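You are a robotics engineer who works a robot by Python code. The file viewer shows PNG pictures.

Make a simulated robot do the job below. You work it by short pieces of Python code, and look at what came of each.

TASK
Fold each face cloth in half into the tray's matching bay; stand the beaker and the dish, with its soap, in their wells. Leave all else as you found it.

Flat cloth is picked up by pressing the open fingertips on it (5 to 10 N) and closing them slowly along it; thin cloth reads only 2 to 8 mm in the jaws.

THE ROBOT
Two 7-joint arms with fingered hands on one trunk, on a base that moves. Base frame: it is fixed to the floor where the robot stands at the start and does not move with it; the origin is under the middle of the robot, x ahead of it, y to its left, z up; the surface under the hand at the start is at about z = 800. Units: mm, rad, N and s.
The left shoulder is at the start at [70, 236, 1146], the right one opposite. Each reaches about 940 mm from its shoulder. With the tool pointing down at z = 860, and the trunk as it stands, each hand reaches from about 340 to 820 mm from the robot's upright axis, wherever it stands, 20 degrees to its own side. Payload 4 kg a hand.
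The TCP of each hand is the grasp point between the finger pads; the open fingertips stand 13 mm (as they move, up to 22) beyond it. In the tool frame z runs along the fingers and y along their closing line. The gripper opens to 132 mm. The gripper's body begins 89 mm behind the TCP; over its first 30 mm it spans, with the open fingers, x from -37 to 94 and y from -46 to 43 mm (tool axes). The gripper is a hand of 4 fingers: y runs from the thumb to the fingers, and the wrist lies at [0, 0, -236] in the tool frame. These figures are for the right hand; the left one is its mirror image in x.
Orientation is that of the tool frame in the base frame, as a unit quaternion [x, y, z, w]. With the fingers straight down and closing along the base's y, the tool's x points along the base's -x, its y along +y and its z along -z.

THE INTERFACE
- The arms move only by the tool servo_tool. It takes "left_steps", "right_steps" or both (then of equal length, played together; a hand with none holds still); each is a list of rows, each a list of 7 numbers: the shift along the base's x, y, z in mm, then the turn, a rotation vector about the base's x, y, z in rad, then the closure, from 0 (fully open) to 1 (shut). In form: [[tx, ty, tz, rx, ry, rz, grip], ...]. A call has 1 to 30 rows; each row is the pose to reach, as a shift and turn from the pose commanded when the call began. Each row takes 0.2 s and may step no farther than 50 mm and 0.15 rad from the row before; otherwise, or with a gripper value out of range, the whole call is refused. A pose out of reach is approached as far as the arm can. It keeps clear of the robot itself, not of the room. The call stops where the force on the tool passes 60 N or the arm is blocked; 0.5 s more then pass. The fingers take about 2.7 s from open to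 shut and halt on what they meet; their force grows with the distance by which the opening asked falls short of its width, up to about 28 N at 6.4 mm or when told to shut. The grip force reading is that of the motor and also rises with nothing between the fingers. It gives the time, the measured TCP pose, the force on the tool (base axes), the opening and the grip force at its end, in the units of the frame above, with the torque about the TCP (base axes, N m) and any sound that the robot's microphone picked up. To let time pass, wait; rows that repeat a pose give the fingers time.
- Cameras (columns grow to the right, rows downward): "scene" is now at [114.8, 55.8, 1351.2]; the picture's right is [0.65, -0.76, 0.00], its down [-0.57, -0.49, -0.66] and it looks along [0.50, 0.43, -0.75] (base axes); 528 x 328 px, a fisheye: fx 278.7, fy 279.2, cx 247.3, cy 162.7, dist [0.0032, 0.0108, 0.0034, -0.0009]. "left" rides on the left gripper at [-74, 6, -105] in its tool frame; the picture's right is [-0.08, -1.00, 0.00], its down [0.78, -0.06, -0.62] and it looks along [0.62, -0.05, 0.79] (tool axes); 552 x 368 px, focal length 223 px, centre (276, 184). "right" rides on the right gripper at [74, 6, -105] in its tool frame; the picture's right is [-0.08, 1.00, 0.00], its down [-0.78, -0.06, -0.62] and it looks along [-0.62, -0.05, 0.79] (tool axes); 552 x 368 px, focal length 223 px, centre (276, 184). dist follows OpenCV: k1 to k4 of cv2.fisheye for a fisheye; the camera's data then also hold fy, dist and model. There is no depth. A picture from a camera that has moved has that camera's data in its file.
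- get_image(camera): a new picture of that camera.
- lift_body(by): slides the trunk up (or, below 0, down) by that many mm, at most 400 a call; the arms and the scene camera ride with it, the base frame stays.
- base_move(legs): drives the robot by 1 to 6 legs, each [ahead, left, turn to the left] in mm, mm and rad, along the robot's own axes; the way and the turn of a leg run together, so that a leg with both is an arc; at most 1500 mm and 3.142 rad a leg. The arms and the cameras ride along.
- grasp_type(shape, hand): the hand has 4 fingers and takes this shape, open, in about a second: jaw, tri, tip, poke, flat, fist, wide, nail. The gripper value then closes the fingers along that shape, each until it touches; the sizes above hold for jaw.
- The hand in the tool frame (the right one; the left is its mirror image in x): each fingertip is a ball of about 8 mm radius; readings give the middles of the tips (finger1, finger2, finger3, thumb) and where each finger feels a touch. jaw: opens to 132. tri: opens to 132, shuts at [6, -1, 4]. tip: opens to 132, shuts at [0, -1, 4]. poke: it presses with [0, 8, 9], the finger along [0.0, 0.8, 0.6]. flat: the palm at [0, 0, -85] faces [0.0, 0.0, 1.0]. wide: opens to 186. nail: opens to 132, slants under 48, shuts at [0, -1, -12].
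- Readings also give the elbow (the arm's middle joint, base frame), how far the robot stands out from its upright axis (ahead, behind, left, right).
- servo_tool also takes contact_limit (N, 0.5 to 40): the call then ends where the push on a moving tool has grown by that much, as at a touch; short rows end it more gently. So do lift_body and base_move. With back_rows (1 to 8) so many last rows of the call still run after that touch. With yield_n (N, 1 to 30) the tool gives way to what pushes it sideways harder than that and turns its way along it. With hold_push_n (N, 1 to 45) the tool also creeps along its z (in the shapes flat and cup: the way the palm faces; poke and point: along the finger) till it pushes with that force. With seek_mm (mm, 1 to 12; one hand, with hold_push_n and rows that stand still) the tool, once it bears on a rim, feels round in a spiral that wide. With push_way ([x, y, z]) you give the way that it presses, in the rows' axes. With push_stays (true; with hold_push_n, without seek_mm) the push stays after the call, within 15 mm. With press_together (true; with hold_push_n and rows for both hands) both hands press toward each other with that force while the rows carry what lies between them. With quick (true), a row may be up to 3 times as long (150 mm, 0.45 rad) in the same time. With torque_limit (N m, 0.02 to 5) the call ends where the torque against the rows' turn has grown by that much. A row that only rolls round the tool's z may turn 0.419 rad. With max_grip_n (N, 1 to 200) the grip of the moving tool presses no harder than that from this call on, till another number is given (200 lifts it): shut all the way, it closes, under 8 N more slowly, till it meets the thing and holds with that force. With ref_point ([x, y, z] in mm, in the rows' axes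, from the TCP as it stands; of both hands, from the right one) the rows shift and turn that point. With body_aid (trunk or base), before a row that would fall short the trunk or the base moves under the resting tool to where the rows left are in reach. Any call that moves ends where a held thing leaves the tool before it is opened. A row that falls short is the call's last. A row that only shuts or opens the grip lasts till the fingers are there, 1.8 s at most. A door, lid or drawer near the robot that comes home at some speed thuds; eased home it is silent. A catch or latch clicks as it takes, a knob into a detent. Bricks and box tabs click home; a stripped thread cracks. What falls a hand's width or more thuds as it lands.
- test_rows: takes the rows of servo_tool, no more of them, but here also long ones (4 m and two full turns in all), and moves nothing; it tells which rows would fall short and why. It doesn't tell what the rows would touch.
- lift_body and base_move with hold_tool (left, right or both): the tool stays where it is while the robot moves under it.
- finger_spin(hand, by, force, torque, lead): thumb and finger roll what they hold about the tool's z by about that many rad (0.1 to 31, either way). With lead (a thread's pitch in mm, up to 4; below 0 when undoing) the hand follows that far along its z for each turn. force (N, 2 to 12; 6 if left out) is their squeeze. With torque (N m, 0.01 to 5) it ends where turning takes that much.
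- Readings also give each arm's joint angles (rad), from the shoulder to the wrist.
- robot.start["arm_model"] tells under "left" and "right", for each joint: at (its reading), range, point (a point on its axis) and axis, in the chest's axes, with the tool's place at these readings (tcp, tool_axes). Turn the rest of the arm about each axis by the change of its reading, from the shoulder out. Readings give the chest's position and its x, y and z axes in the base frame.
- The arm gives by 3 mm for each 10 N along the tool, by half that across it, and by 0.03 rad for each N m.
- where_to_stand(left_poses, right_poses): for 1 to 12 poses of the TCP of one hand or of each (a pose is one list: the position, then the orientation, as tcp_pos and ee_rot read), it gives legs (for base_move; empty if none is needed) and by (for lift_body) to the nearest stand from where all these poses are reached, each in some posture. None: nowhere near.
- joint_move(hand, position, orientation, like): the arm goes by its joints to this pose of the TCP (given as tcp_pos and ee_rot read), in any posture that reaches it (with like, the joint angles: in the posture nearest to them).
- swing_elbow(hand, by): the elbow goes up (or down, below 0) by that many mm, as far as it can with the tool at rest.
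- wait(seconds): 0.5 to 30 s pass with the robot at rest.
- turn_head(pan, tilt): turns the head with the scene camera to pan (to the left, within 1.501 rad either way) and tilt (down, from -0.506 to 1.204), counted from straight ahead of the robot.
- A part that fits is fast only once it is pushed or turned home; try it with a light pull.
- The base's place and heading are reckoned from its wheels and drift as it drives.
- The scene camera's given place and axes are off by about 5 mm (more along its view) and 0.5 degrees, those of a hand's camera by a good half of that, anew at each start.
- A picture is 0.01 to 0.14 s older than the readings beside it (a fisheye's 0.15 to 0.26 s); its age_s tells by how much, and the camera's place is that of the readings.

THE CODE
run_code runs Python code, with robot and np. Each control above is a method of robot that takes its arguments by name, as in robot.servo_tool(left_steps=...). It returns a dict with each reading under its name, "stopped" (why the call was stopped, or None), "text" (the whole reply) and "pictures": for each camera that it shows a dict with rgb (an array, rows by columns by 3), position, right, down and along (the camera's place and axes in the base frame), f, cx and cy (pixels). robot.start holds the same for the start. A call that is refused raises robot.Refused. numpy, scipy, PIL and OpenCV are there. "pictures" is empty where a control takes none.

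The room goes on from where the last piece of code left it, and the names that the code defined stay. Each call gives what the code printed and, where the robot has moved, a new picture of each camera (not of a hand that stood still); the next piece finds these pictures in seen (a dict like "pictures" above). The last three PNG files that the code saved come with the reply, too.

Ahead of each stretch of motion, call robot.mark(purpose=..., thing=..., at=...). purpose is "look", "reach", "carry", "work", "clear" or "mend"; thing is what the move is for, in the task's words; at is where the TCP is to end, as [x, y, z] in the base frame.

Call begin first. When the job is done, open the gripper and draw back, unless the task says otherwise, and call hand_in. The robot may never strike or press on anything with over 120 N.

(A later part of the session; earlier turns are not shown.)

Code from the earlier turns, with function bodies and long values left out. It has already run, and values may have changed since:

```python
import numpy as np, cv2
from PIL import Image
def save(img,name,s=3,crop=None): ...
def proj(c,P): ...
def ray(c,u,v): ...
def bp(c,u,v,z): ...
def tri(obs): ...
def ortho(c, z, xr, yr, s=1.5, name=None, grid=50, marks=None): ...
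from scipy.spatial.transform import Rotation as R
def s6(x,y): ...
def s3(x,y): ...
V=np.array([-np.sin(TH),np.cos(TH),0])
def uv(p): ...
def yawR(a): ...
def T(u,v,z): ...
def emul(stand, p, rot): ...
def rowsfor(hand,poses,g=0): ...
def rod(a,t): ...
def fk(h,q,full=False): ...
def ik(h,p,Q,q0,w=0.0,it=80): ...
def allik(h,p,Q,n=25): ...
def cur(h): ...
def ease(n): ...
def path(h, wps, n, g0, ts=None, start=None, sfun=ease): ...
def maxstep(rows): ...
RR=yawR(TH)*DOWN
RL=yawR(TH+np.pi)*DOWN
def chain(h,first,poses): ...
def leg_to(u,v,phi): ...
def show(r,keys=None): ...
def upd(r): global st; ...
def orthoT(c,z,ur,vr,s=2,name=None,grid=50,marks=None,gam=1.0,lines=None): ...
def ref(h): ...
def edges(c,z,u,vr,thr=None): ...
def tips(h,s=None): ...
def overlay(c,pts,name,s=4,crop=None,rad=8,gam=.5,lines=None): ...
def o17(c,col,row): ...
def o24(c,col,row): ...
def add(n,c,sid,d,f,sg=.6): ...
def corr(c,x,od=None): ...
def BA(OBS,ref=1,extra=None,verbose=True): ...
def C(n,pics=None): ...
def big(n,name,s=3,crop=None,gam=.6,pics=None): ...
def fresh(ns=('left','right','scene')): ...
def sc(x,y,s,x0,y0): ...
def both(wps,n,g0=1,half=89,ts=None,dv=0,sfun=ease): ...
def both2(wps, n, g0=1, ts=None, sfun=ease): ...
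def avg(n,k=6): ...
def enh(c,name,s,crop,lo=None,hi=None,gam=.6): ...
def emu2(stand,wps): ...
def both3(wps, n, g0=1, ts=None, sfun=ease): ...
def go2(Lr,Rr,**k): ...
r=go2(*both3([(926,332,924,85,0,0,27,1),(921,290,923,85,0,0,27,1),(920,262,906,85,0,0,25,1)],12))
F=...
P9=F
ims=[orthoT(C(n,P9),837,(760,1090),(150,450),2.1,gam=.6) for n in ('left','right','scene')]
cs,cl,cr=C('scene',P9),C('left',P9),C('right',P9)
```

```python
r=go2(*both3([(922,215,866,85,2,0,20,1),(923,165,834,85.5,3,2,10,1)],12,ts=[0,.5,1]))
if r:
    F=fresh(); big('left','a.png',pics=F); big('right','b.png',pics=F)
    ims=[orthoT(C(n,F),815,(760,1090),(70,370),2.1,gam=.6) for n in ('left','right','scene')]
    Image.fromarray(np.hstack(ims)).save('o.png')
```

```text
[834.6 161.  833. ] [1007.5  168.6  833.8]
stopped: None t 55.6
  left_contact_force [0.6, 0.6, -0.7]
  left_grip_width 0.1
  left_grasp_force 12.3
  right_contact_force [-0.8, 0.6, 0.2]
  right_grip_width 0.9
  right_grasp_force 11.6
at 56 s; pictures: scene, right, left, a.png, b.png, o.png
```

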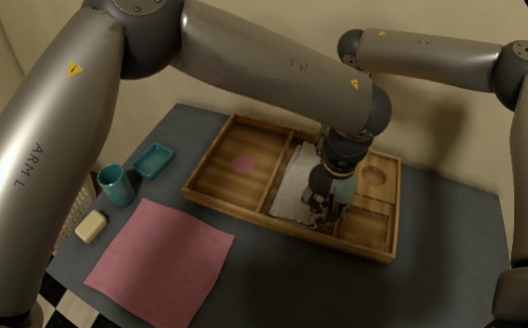

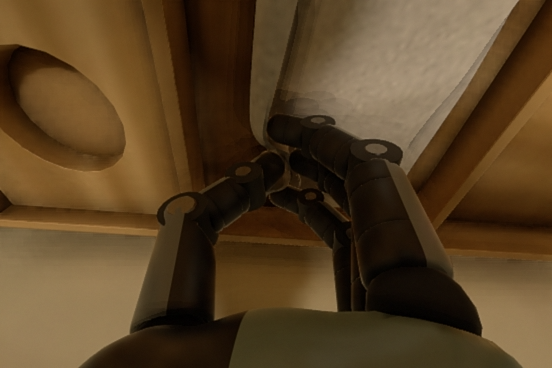

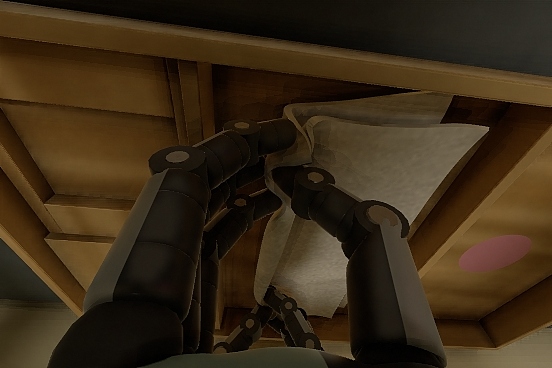

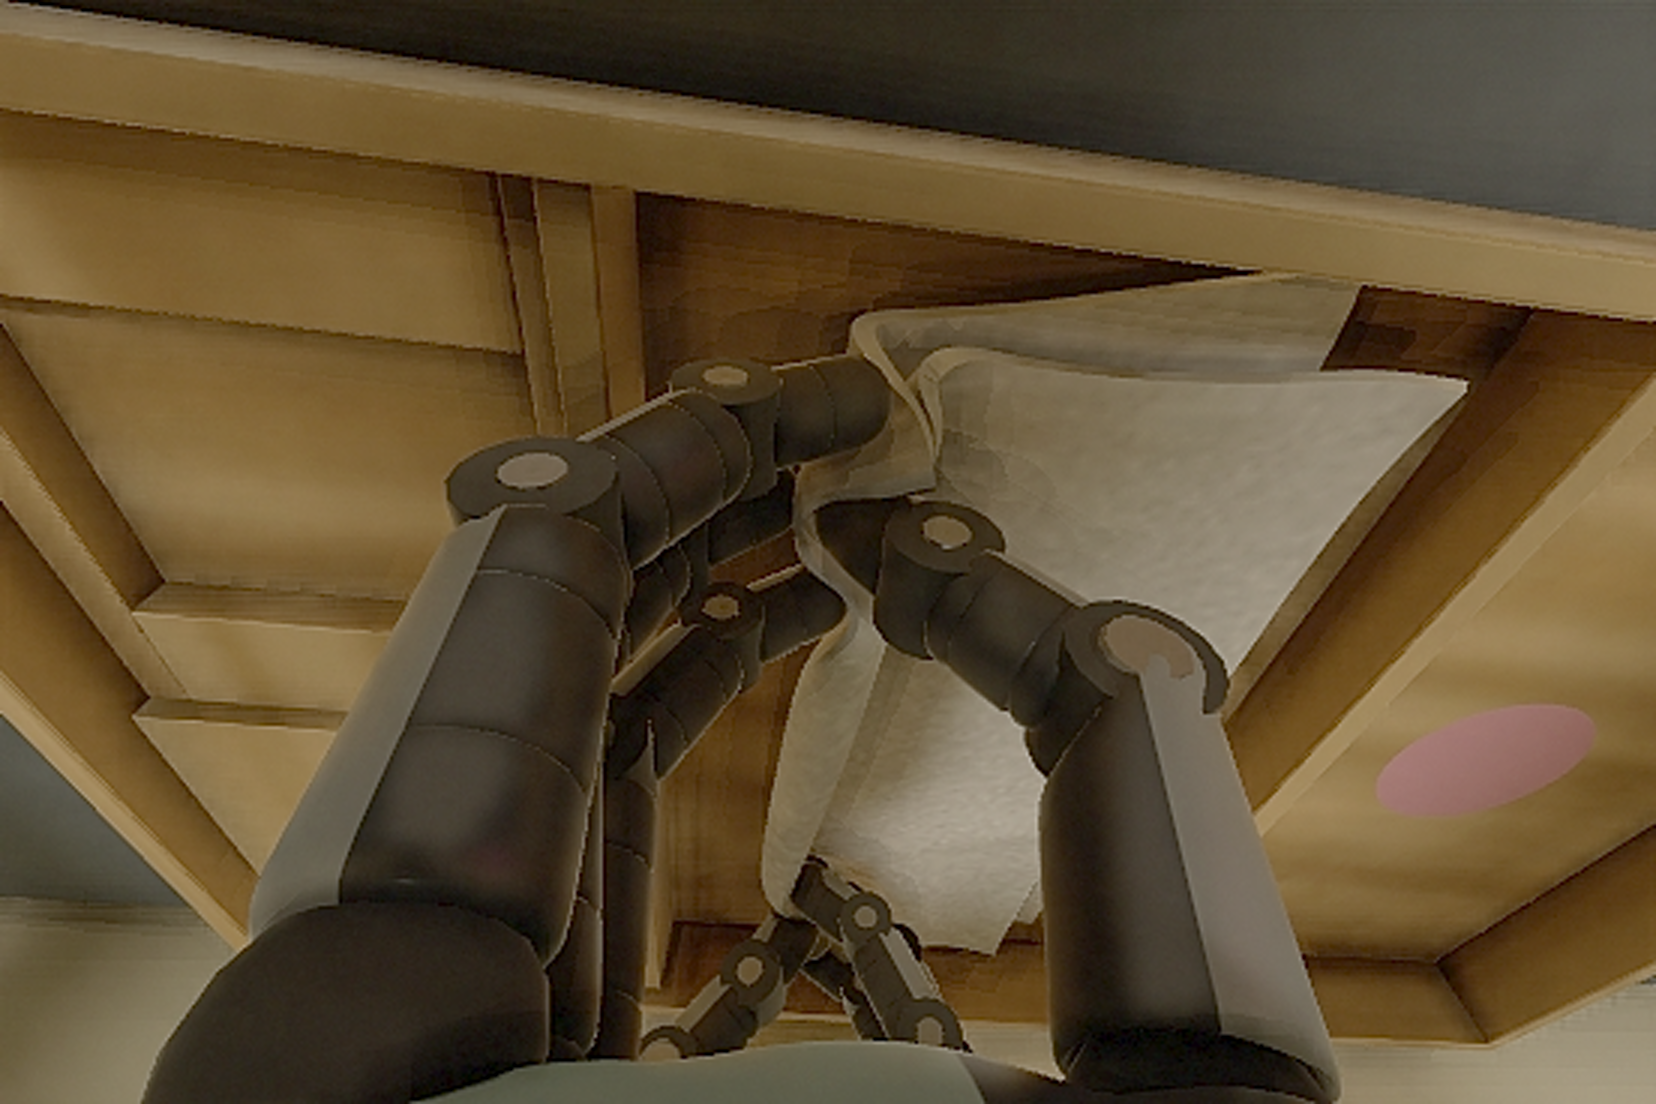

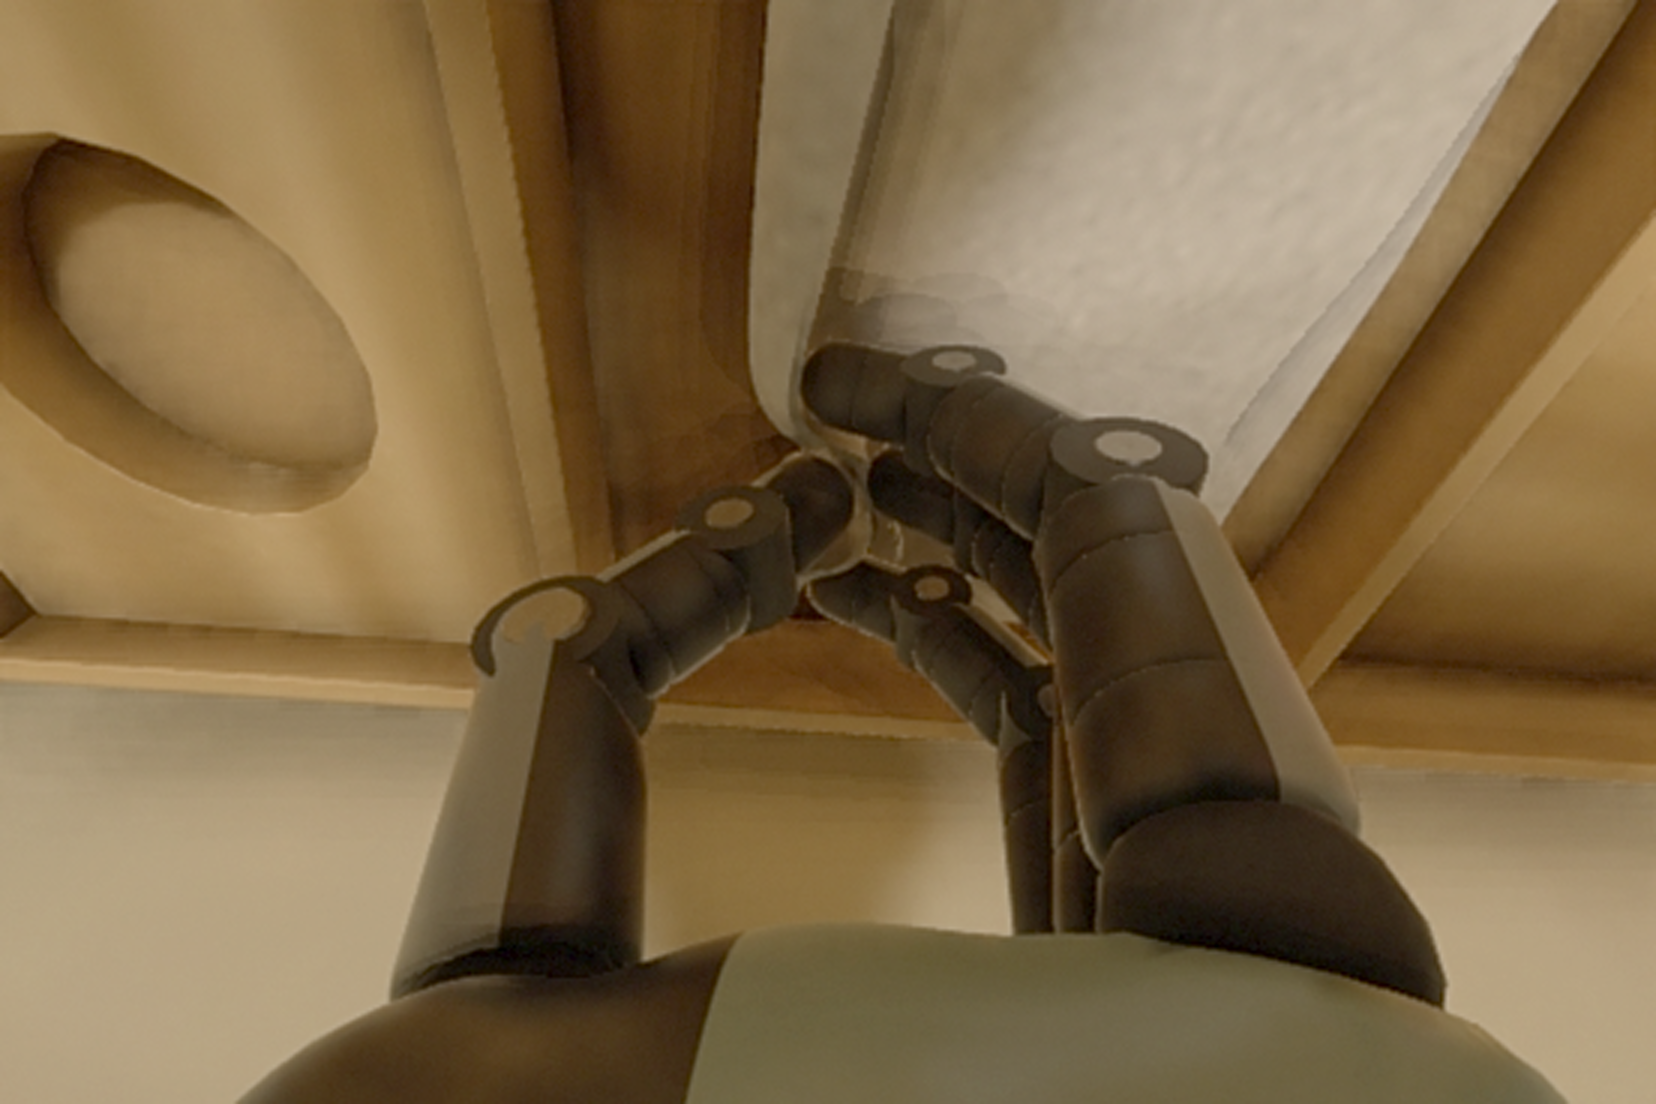

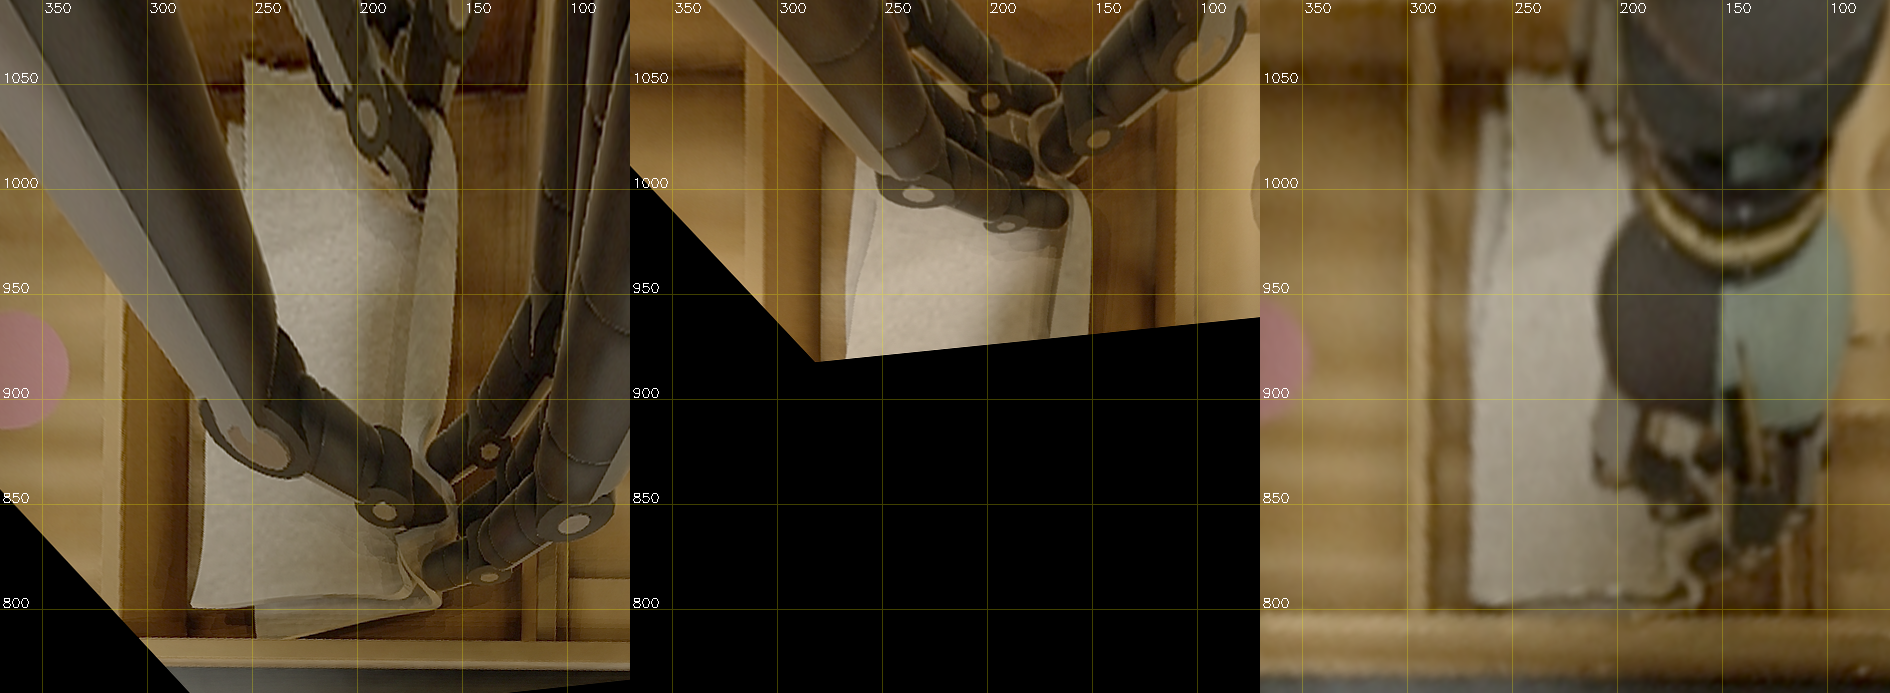

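```python
P10=F
robot.mark(purpose='clear',thing='white face cloth',at=list(map(float,T(1007,163,850))))
r=go2(*both3([(921,165,836,86.5,2.5,2,10,0.82),(921,161,849,86.5,2.5,2,10,0.78)],7,ts=[0,.55,1],sfun=lambda n:np.arange(1,n+1)/n))
if r:
    F=fresh(); big('left','a.png',pics=F); big('right','b.png',pics=F)
    ims=[orthoT(C(n,F),815,(760,1090),(70,370),2.1,gam=.6) for n in ('left','right','scene')]
    Image.fromarray(np.hstack(ims)).save('o.png')
```

```text
[834.4 156.2 849.6] [1007.2  164.3  848.4]
stopped: None t 57.4
  left_contact_force [0.4, -0.2, 0.8]
  left_grip_width 27.0
  left_grasp_force 0.2
  right_contact_force [-0.6, 0.0, 0.4]
  right_grip_width 27.5
  right_grasp_force 0.1
at 57 s; pictures: scene, right, left, a.png, b.png, o.png
```

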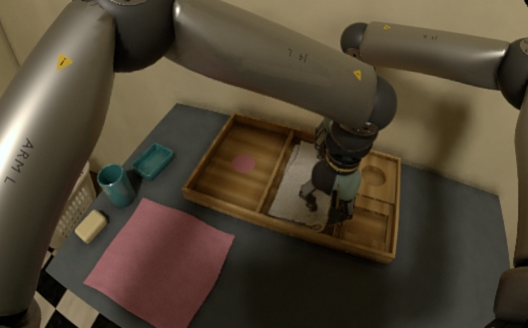

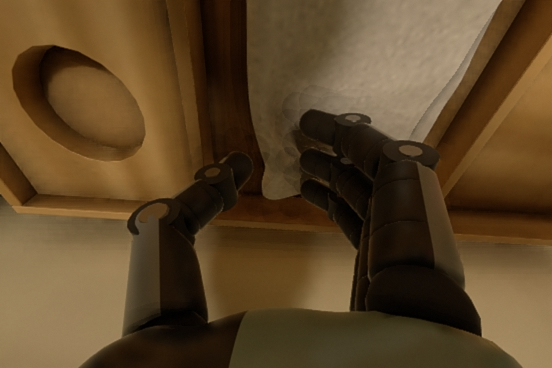

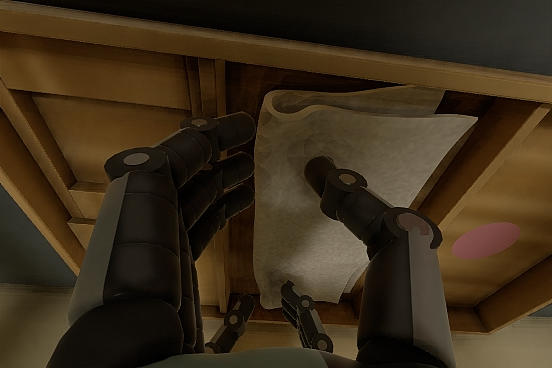

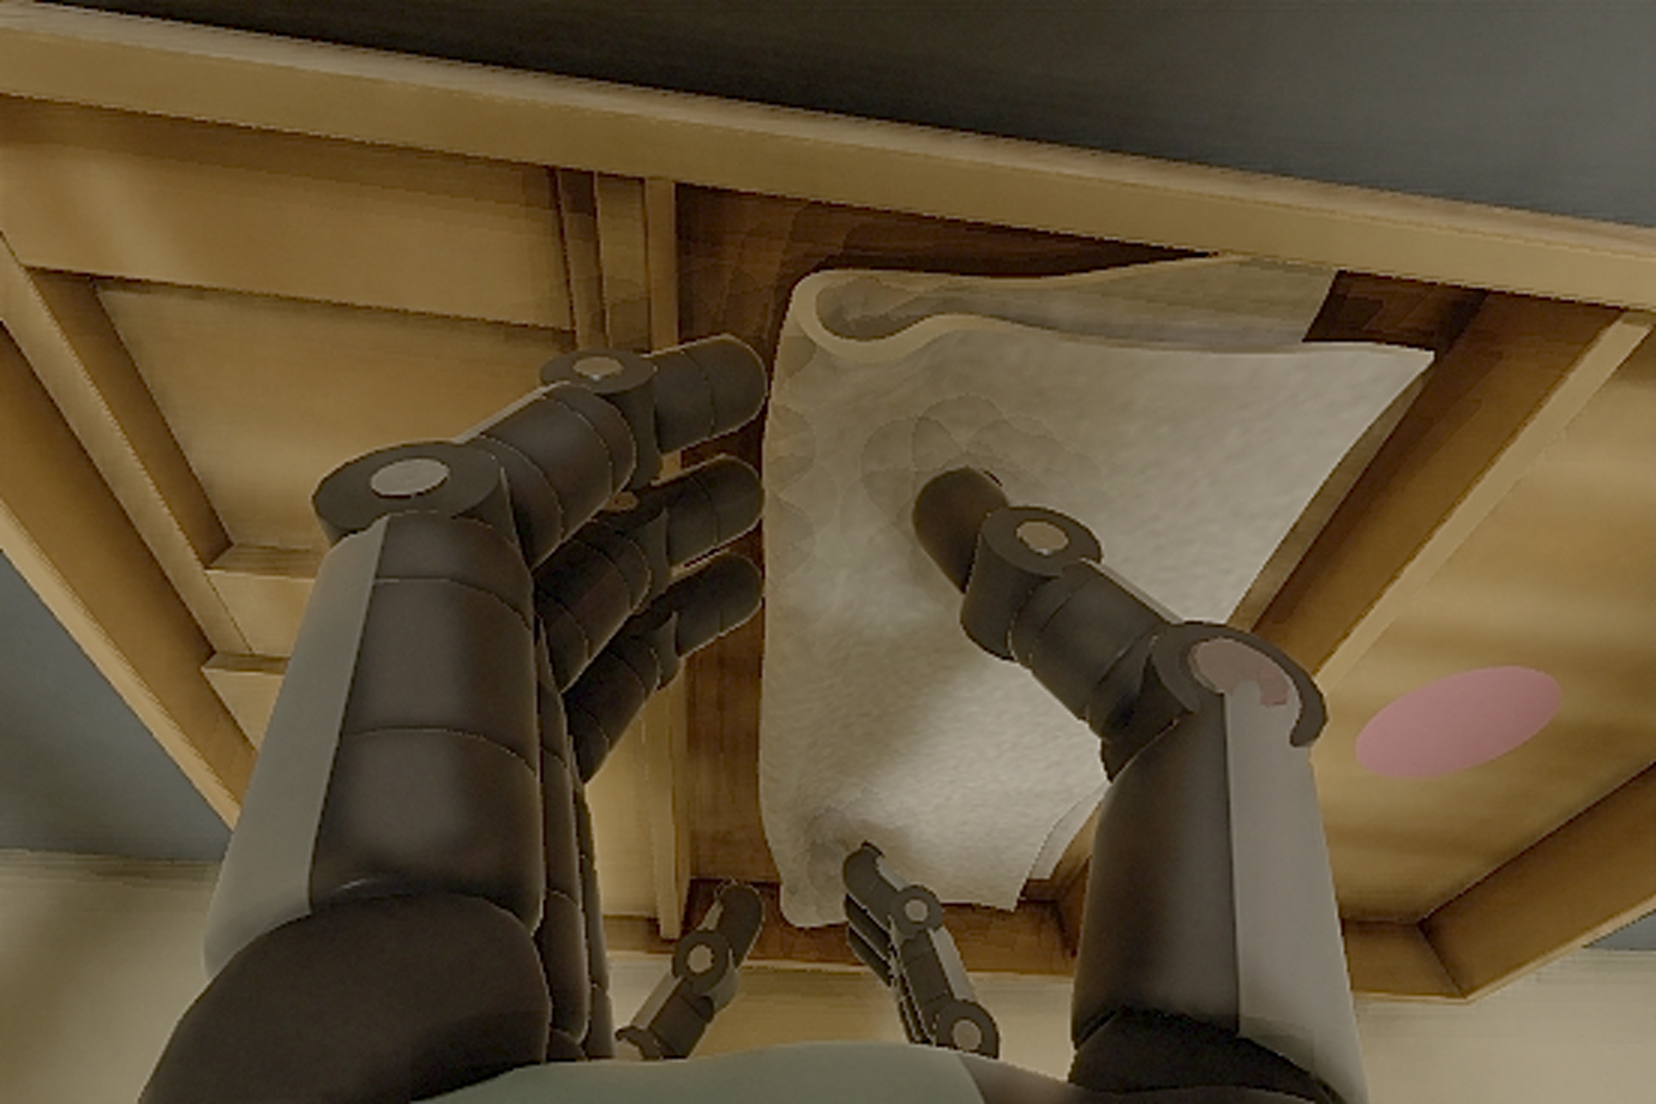

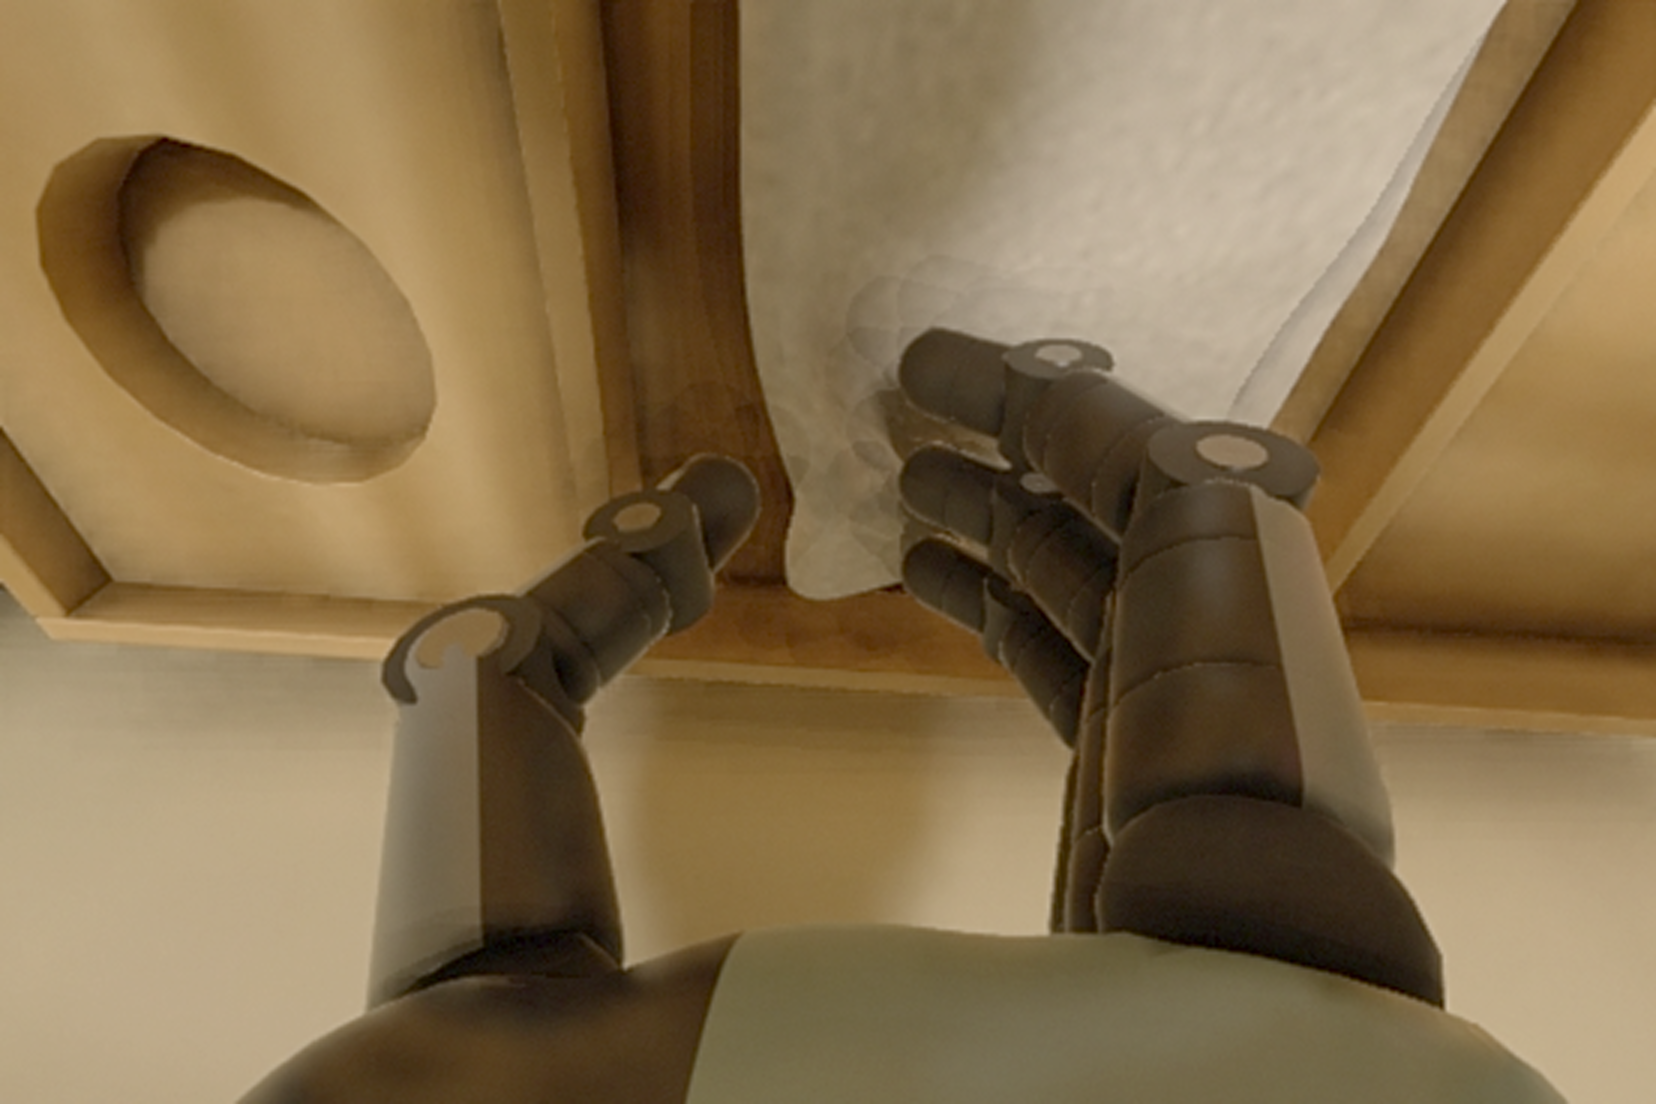

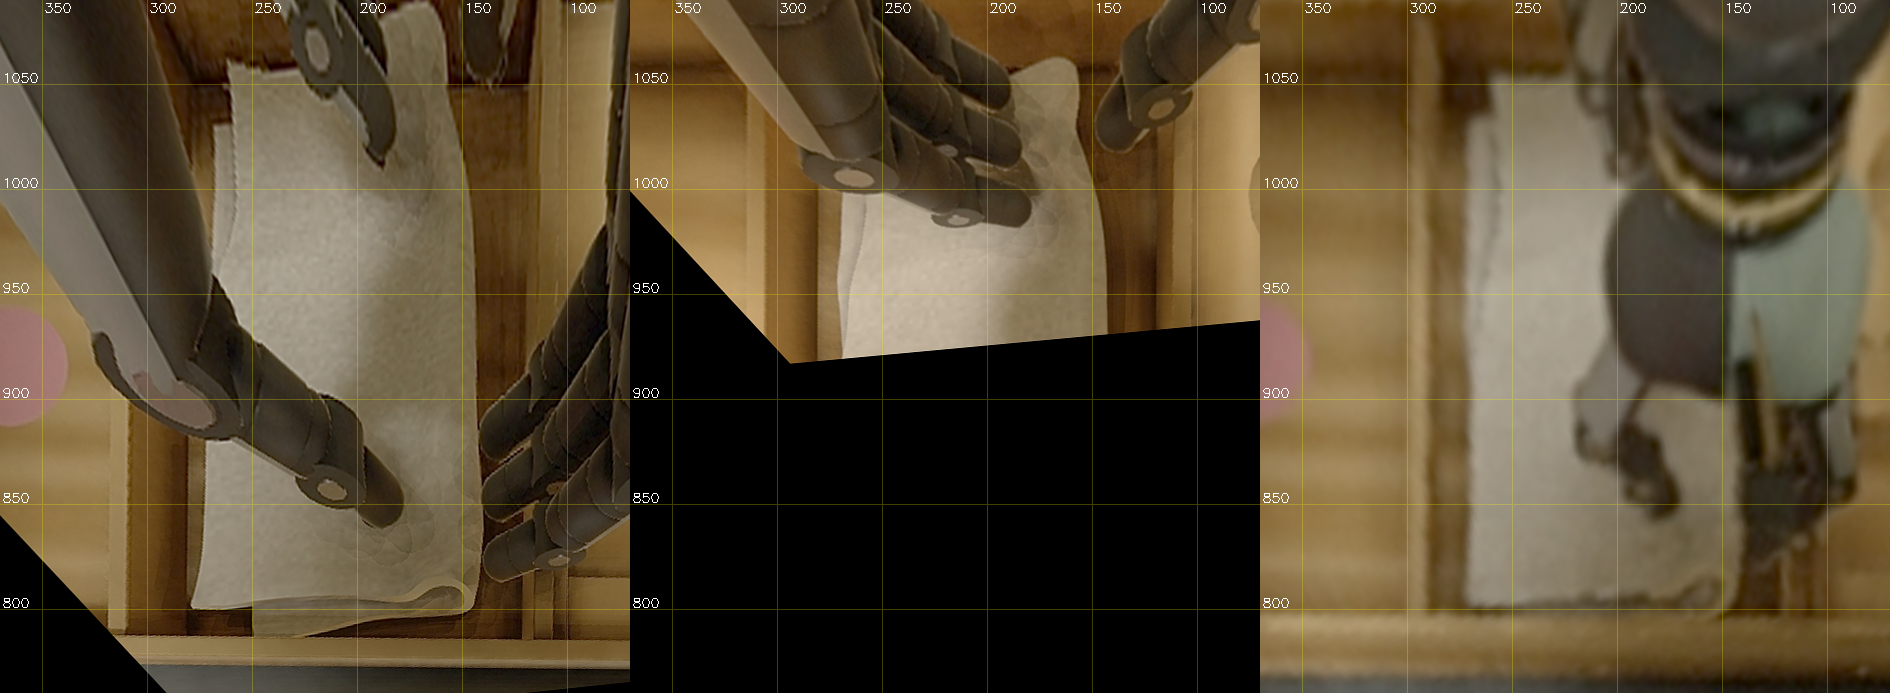

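```python
P11=F
robot.mark(purpose='mend',thing='white face cloth',at=list(map(float,T(845,212,826))))
Lr=path('left',[(T(838,185,850),RL,.78),(T(845,215,829),RL,.78)],7,.78)
Rr=path('right',[(T(1009,188,852),yawR(.08)*RR,.78),(T(1012,205,829),RR,.78)],7,.78)
r=go2(Lr,Rr)
hold=[[0,0,0,0,0,0,.78]]*4
r=upd(robot.servo_tool(left_steps=hold,right_steps=hold,hold_push_n=2)); print(ref('left'),ref('right')); show(r,['force'])
def twist(h,ctr,ang,n,g,shift=(0,0)):
    p,_=cur(h); rows=[]
    for s in ease(n):
        d=yawR(ang*s).apply(p-ctr)+ctr-p+s*T(shift[0],shift[1],0)
        rows.append([float(d[0]),float(d[1]),0,0,0,float(ang*s),g])
    return rows
F0=fresh()
ctr=T(975,150,0); a=np.radians(4)
r=upd(robot.servo_tool(left_steps=twist('left',ctr,a,5,.78),right_steps=twist('right',ctr,a,5,.78),hold_push_n=2)); print(ref('left'),ref('right')); show(r,['force'])
F=fresh(); big('left','a.png',pics=F)
Image.fromarray(np.hstack([orthoT(C(n,F0),815,(760,1090),(70,370),2.1,gam=.6) for n in ('left','right','scene')])).save('o0.png')
Image.fromarray(np.hstack([orthoT(C(n,F),815,(760,1090),(70,370),2.1,gam=.6) for n in ('left','right','scene')])).save('o.png')
```

```text
[845.8 215.2 829.9] [1011.3  206.   830.1]
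stopped: None t 59.2
  left_contact_force [-0.2, -1.7, 1.1]
  left_grip_width 27.8
  left_grasp_force 0.1
  right_contact_force [0.1, -0.3, 0.8]
  right_grip_width 28.2
  right_grasp_force 0.1
[845.5 215.9 829.8] [1012.6  206.3  828.5]
stopped: None t 60.5
  left_contact_force [0.6, -0.3, 0.7]
  left_mean force [-0.18, -0.18, 1.21]
  left_grasp_force 0.1
  right_contact_force [0.1, -0.1, 1.8]
  right_mean force [0.07, -0.07, 1.13]
  right_grasp_force 0.0
[841.8 205.9 828.3] [1007.9  206.5  829.3]
stopped: None t 62.0
  left_contact_force [-0.6, 0.0, 1.4]
  left_grasp_force 0.1
  right_contact_force [0.8, -0.5, 1.7]
  right_grasp_force 0.0
at 62 s; pictures: scene, right, left, a.png, o0.png, o.png
```

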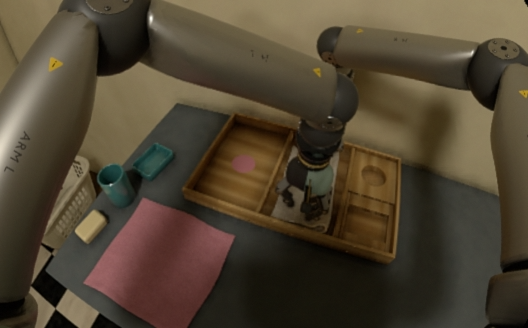

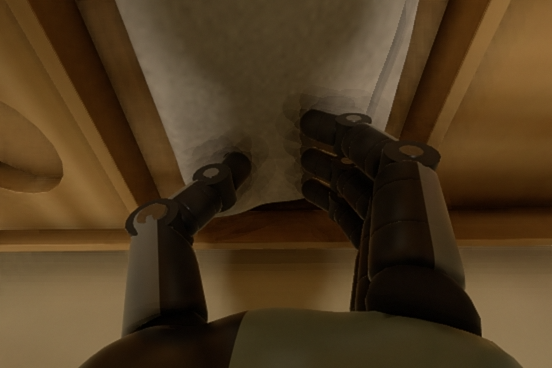

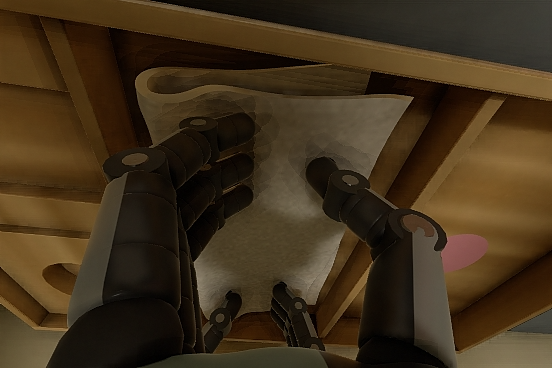

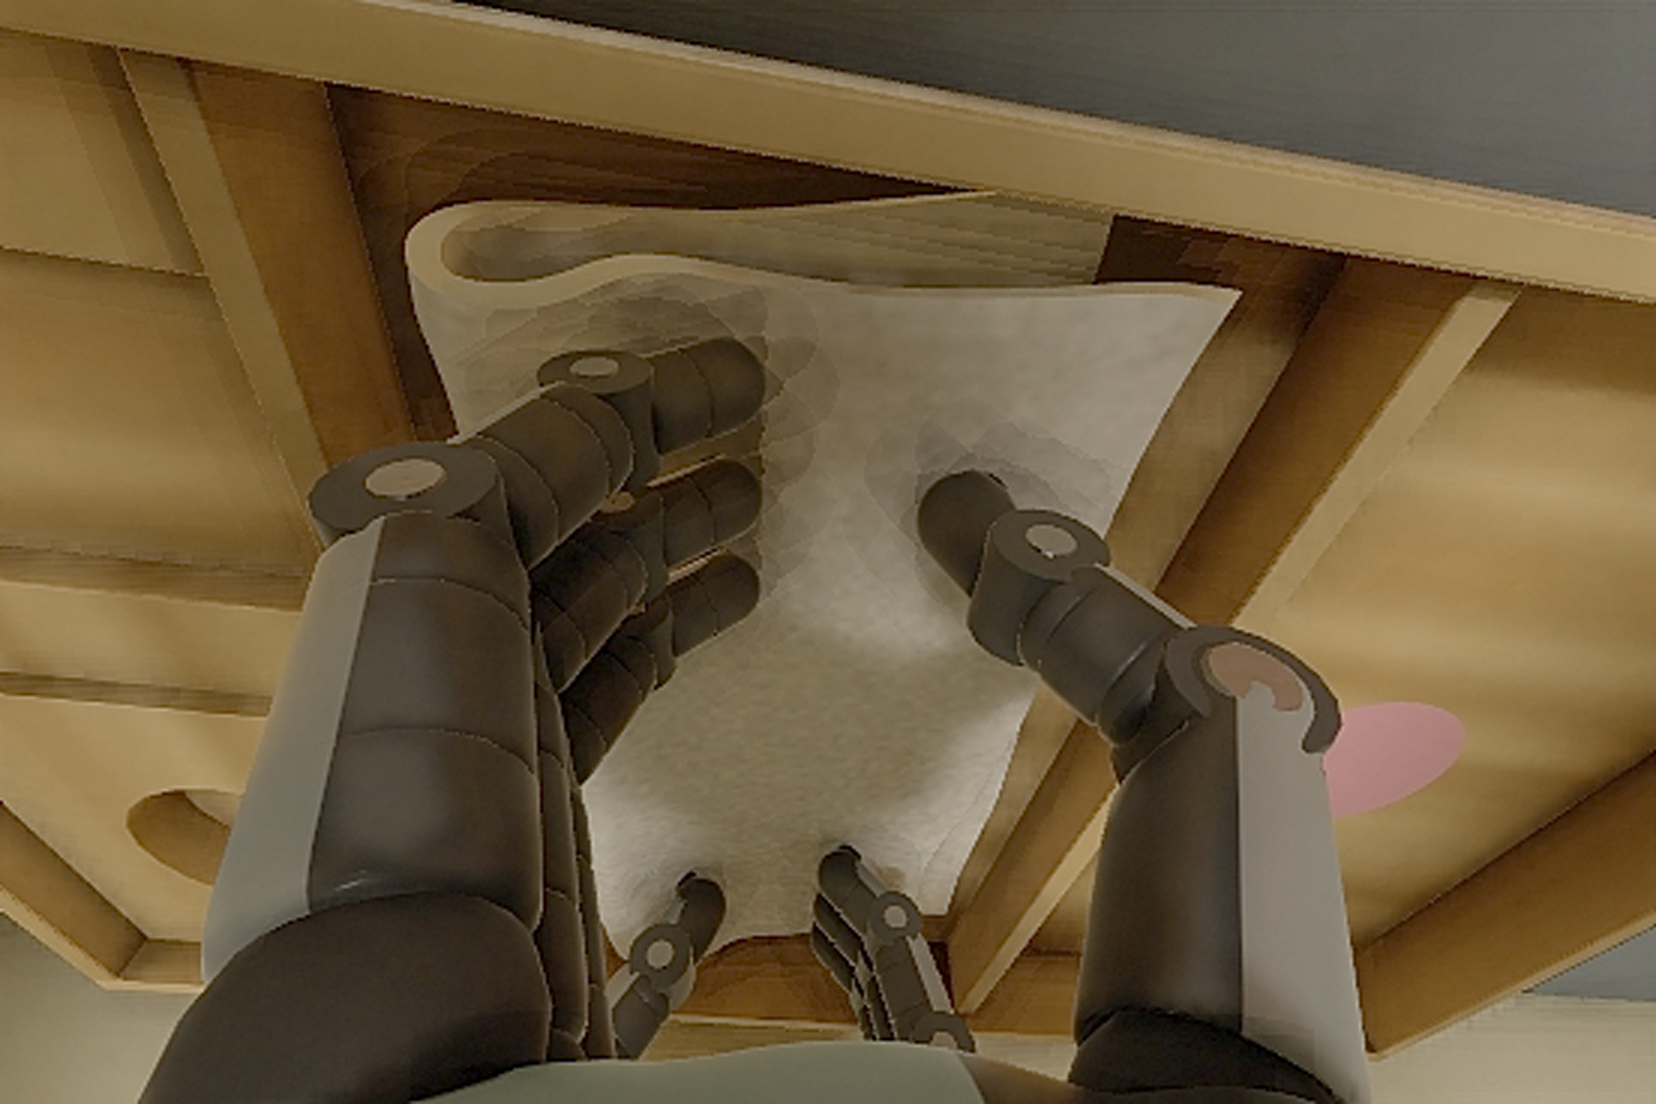

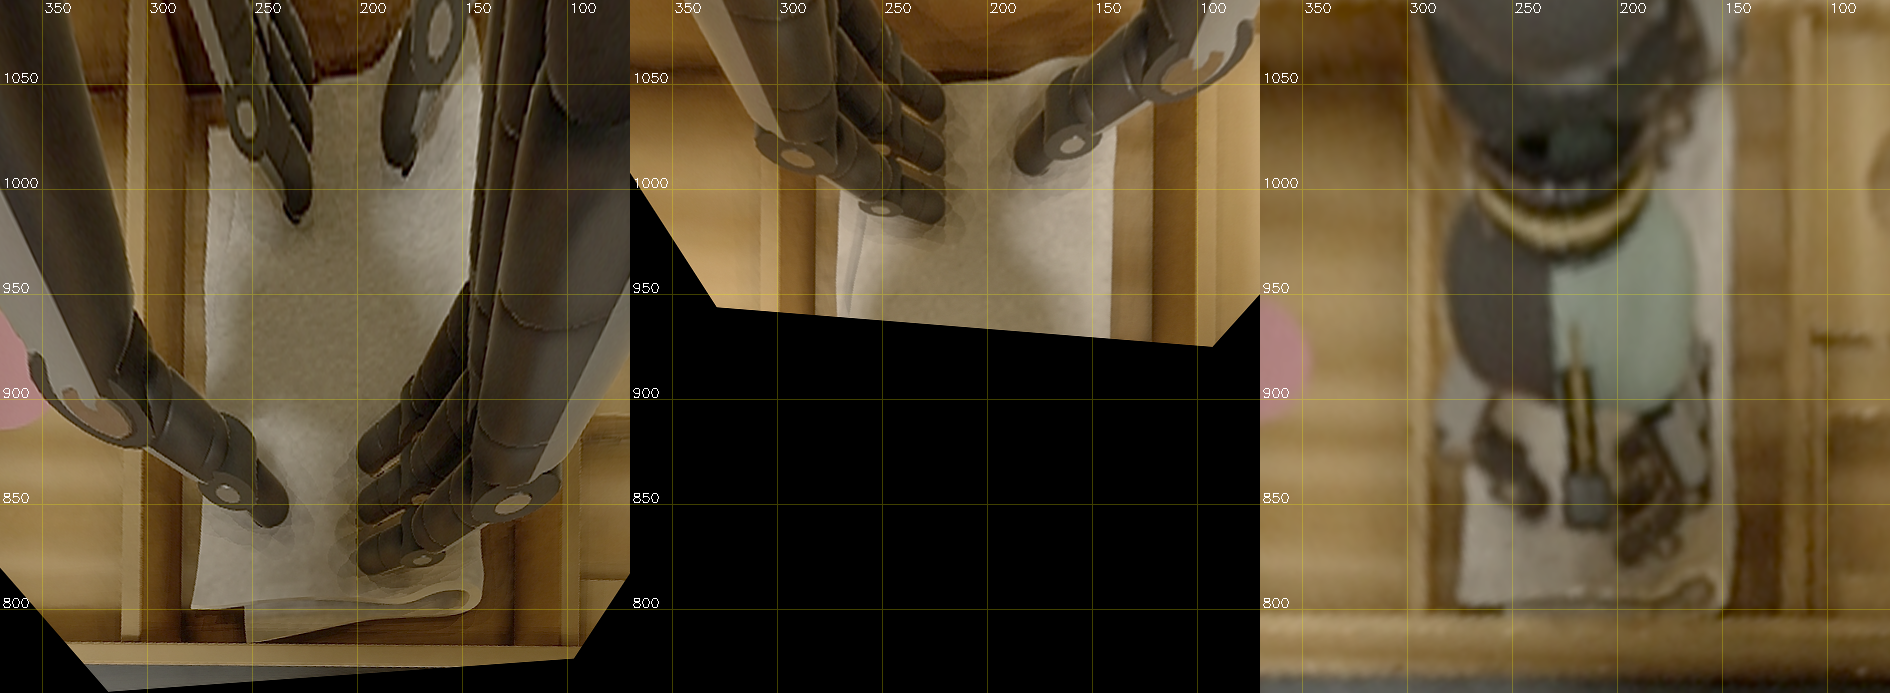

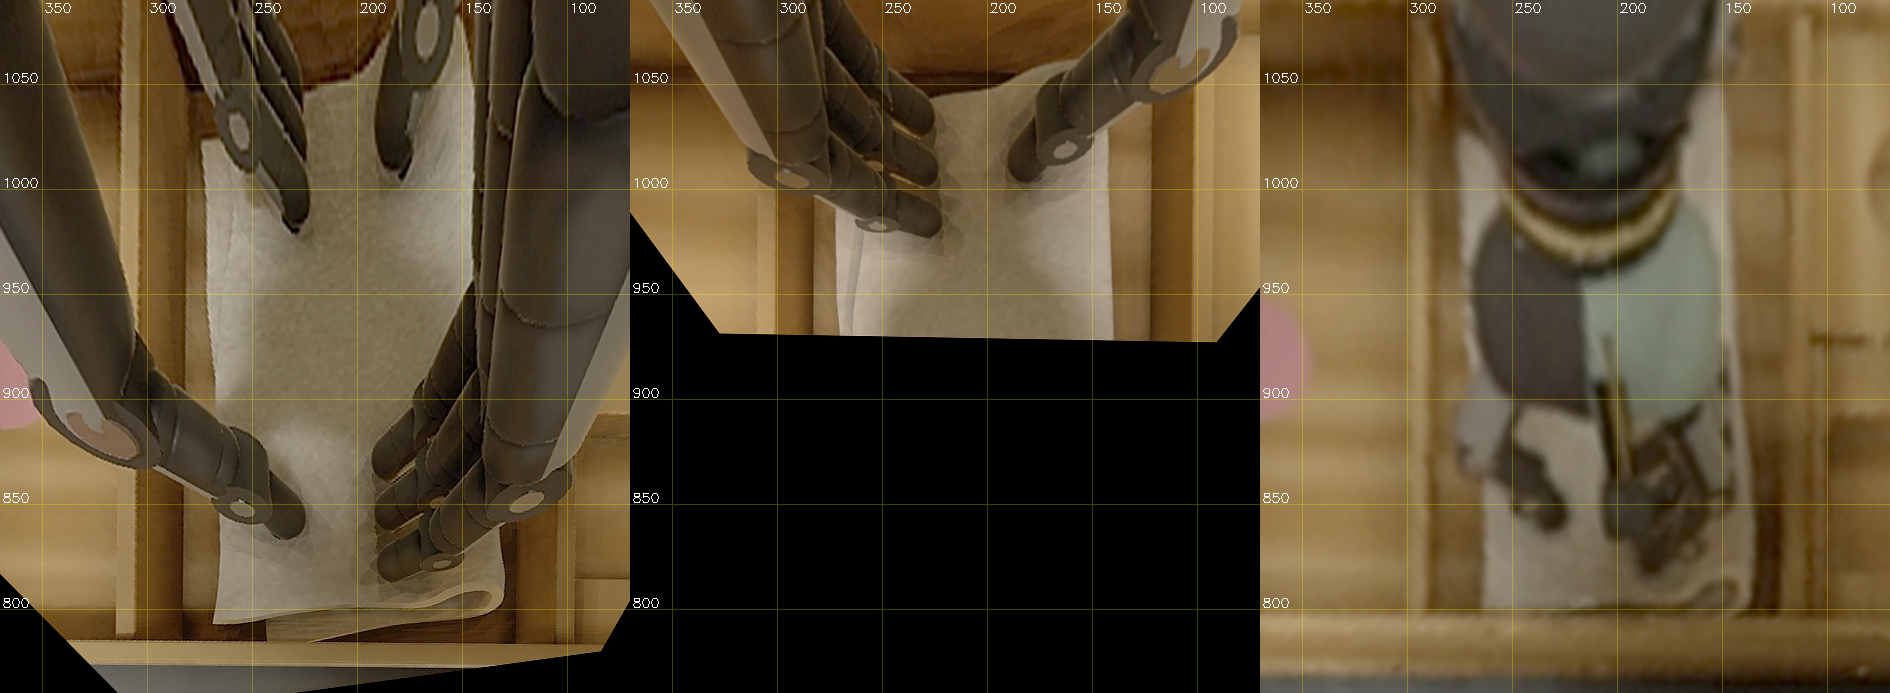

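```python
ctr=T(850,200,0)
r=upd(robot.servo_tool(left_steps=twist('left',ctr,np.radians(-1),4,.78,(7,0)),right_steps=twist('right',ctr,np.radians(-1),4,.78,(7,0)),hold_push_n=2)); print(ref('left'),ref('right')); show(r,['force'])
TILT=R.from_rotvec(V*np.radians(-27))   # wrist leans toward the robot
RLt=TILT*RL
print('tool z',uv(RLt.apply([0,0,1])*100))
f1=np.array([-23,8,5.])
tip_t=T(828,258,838)
pl=tip_t-RLt.apply(f1); print(uv(pl))
pL,_=cur('left'); pR,_=cur('right')
Lr=path('left',[(pL+[0,0,18],TILT**0.15*RL,.84),(pl,RLt,.98)],8,.78)
Rr=path('right',[(pR+[0,0,30],RR,.78),(T(1005,130,945),RR,.6)],8,.78)
r=go2(Lr,Rr)
if r:
    show(r,['left_fingertips']); print([uv(p) for p in tips('left')])
    F=fresh(); big('left','a.png',pics=F); big('right','b.png',pics=F)
    Image.fromarray(np.hstack([orthoT(C(n,F),815,(760,1090),(70,370),2.1,gam=.6) for n in ('left','right','scene')])).save('o.png')
```

```text
[848.2 206.6 827.9] [1014.6  204.5  829.6]
stopped: None t 63.2
  left_contact_force [-1.3, -0.5, 2.5]
  left_grasp_force 1.6
  right_contact_force [-0.1, 0.0, 1.3]
  right_grasp_force 0.1
tool z [ 45.4  -0.  -89.1]
[846.2 266.  852.9]
[846.5 264.1 853. ] [1003.7  132.3  943.7]
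stopped: None t 65.9
  left_contact_force [0.6, 0.1, 0.3]
  left_grip_width 3.0
  left_grasp_force 0.1
  right_contact_force [0.1, 0.2, -0.5]
  right_grip_width 51.6
  right_grasp_force 0.0
stopped: None t 65.9
  left_fingertips [[-23.2, 8.8, 5.1], [0.1, 8.7, 4.8], [22.8, 8.8, 5.2], [0.2, -11.0, 4.3]]
[array([828. , 255.4, 838.1]), array([848.7, 255.4, 848.8]), array([869.2, 255.1, 858.6]), array([848.7, 275.1, 849.2])]
at 66 s; pictures: scene, right, left, a.png, b.png, o.png
```

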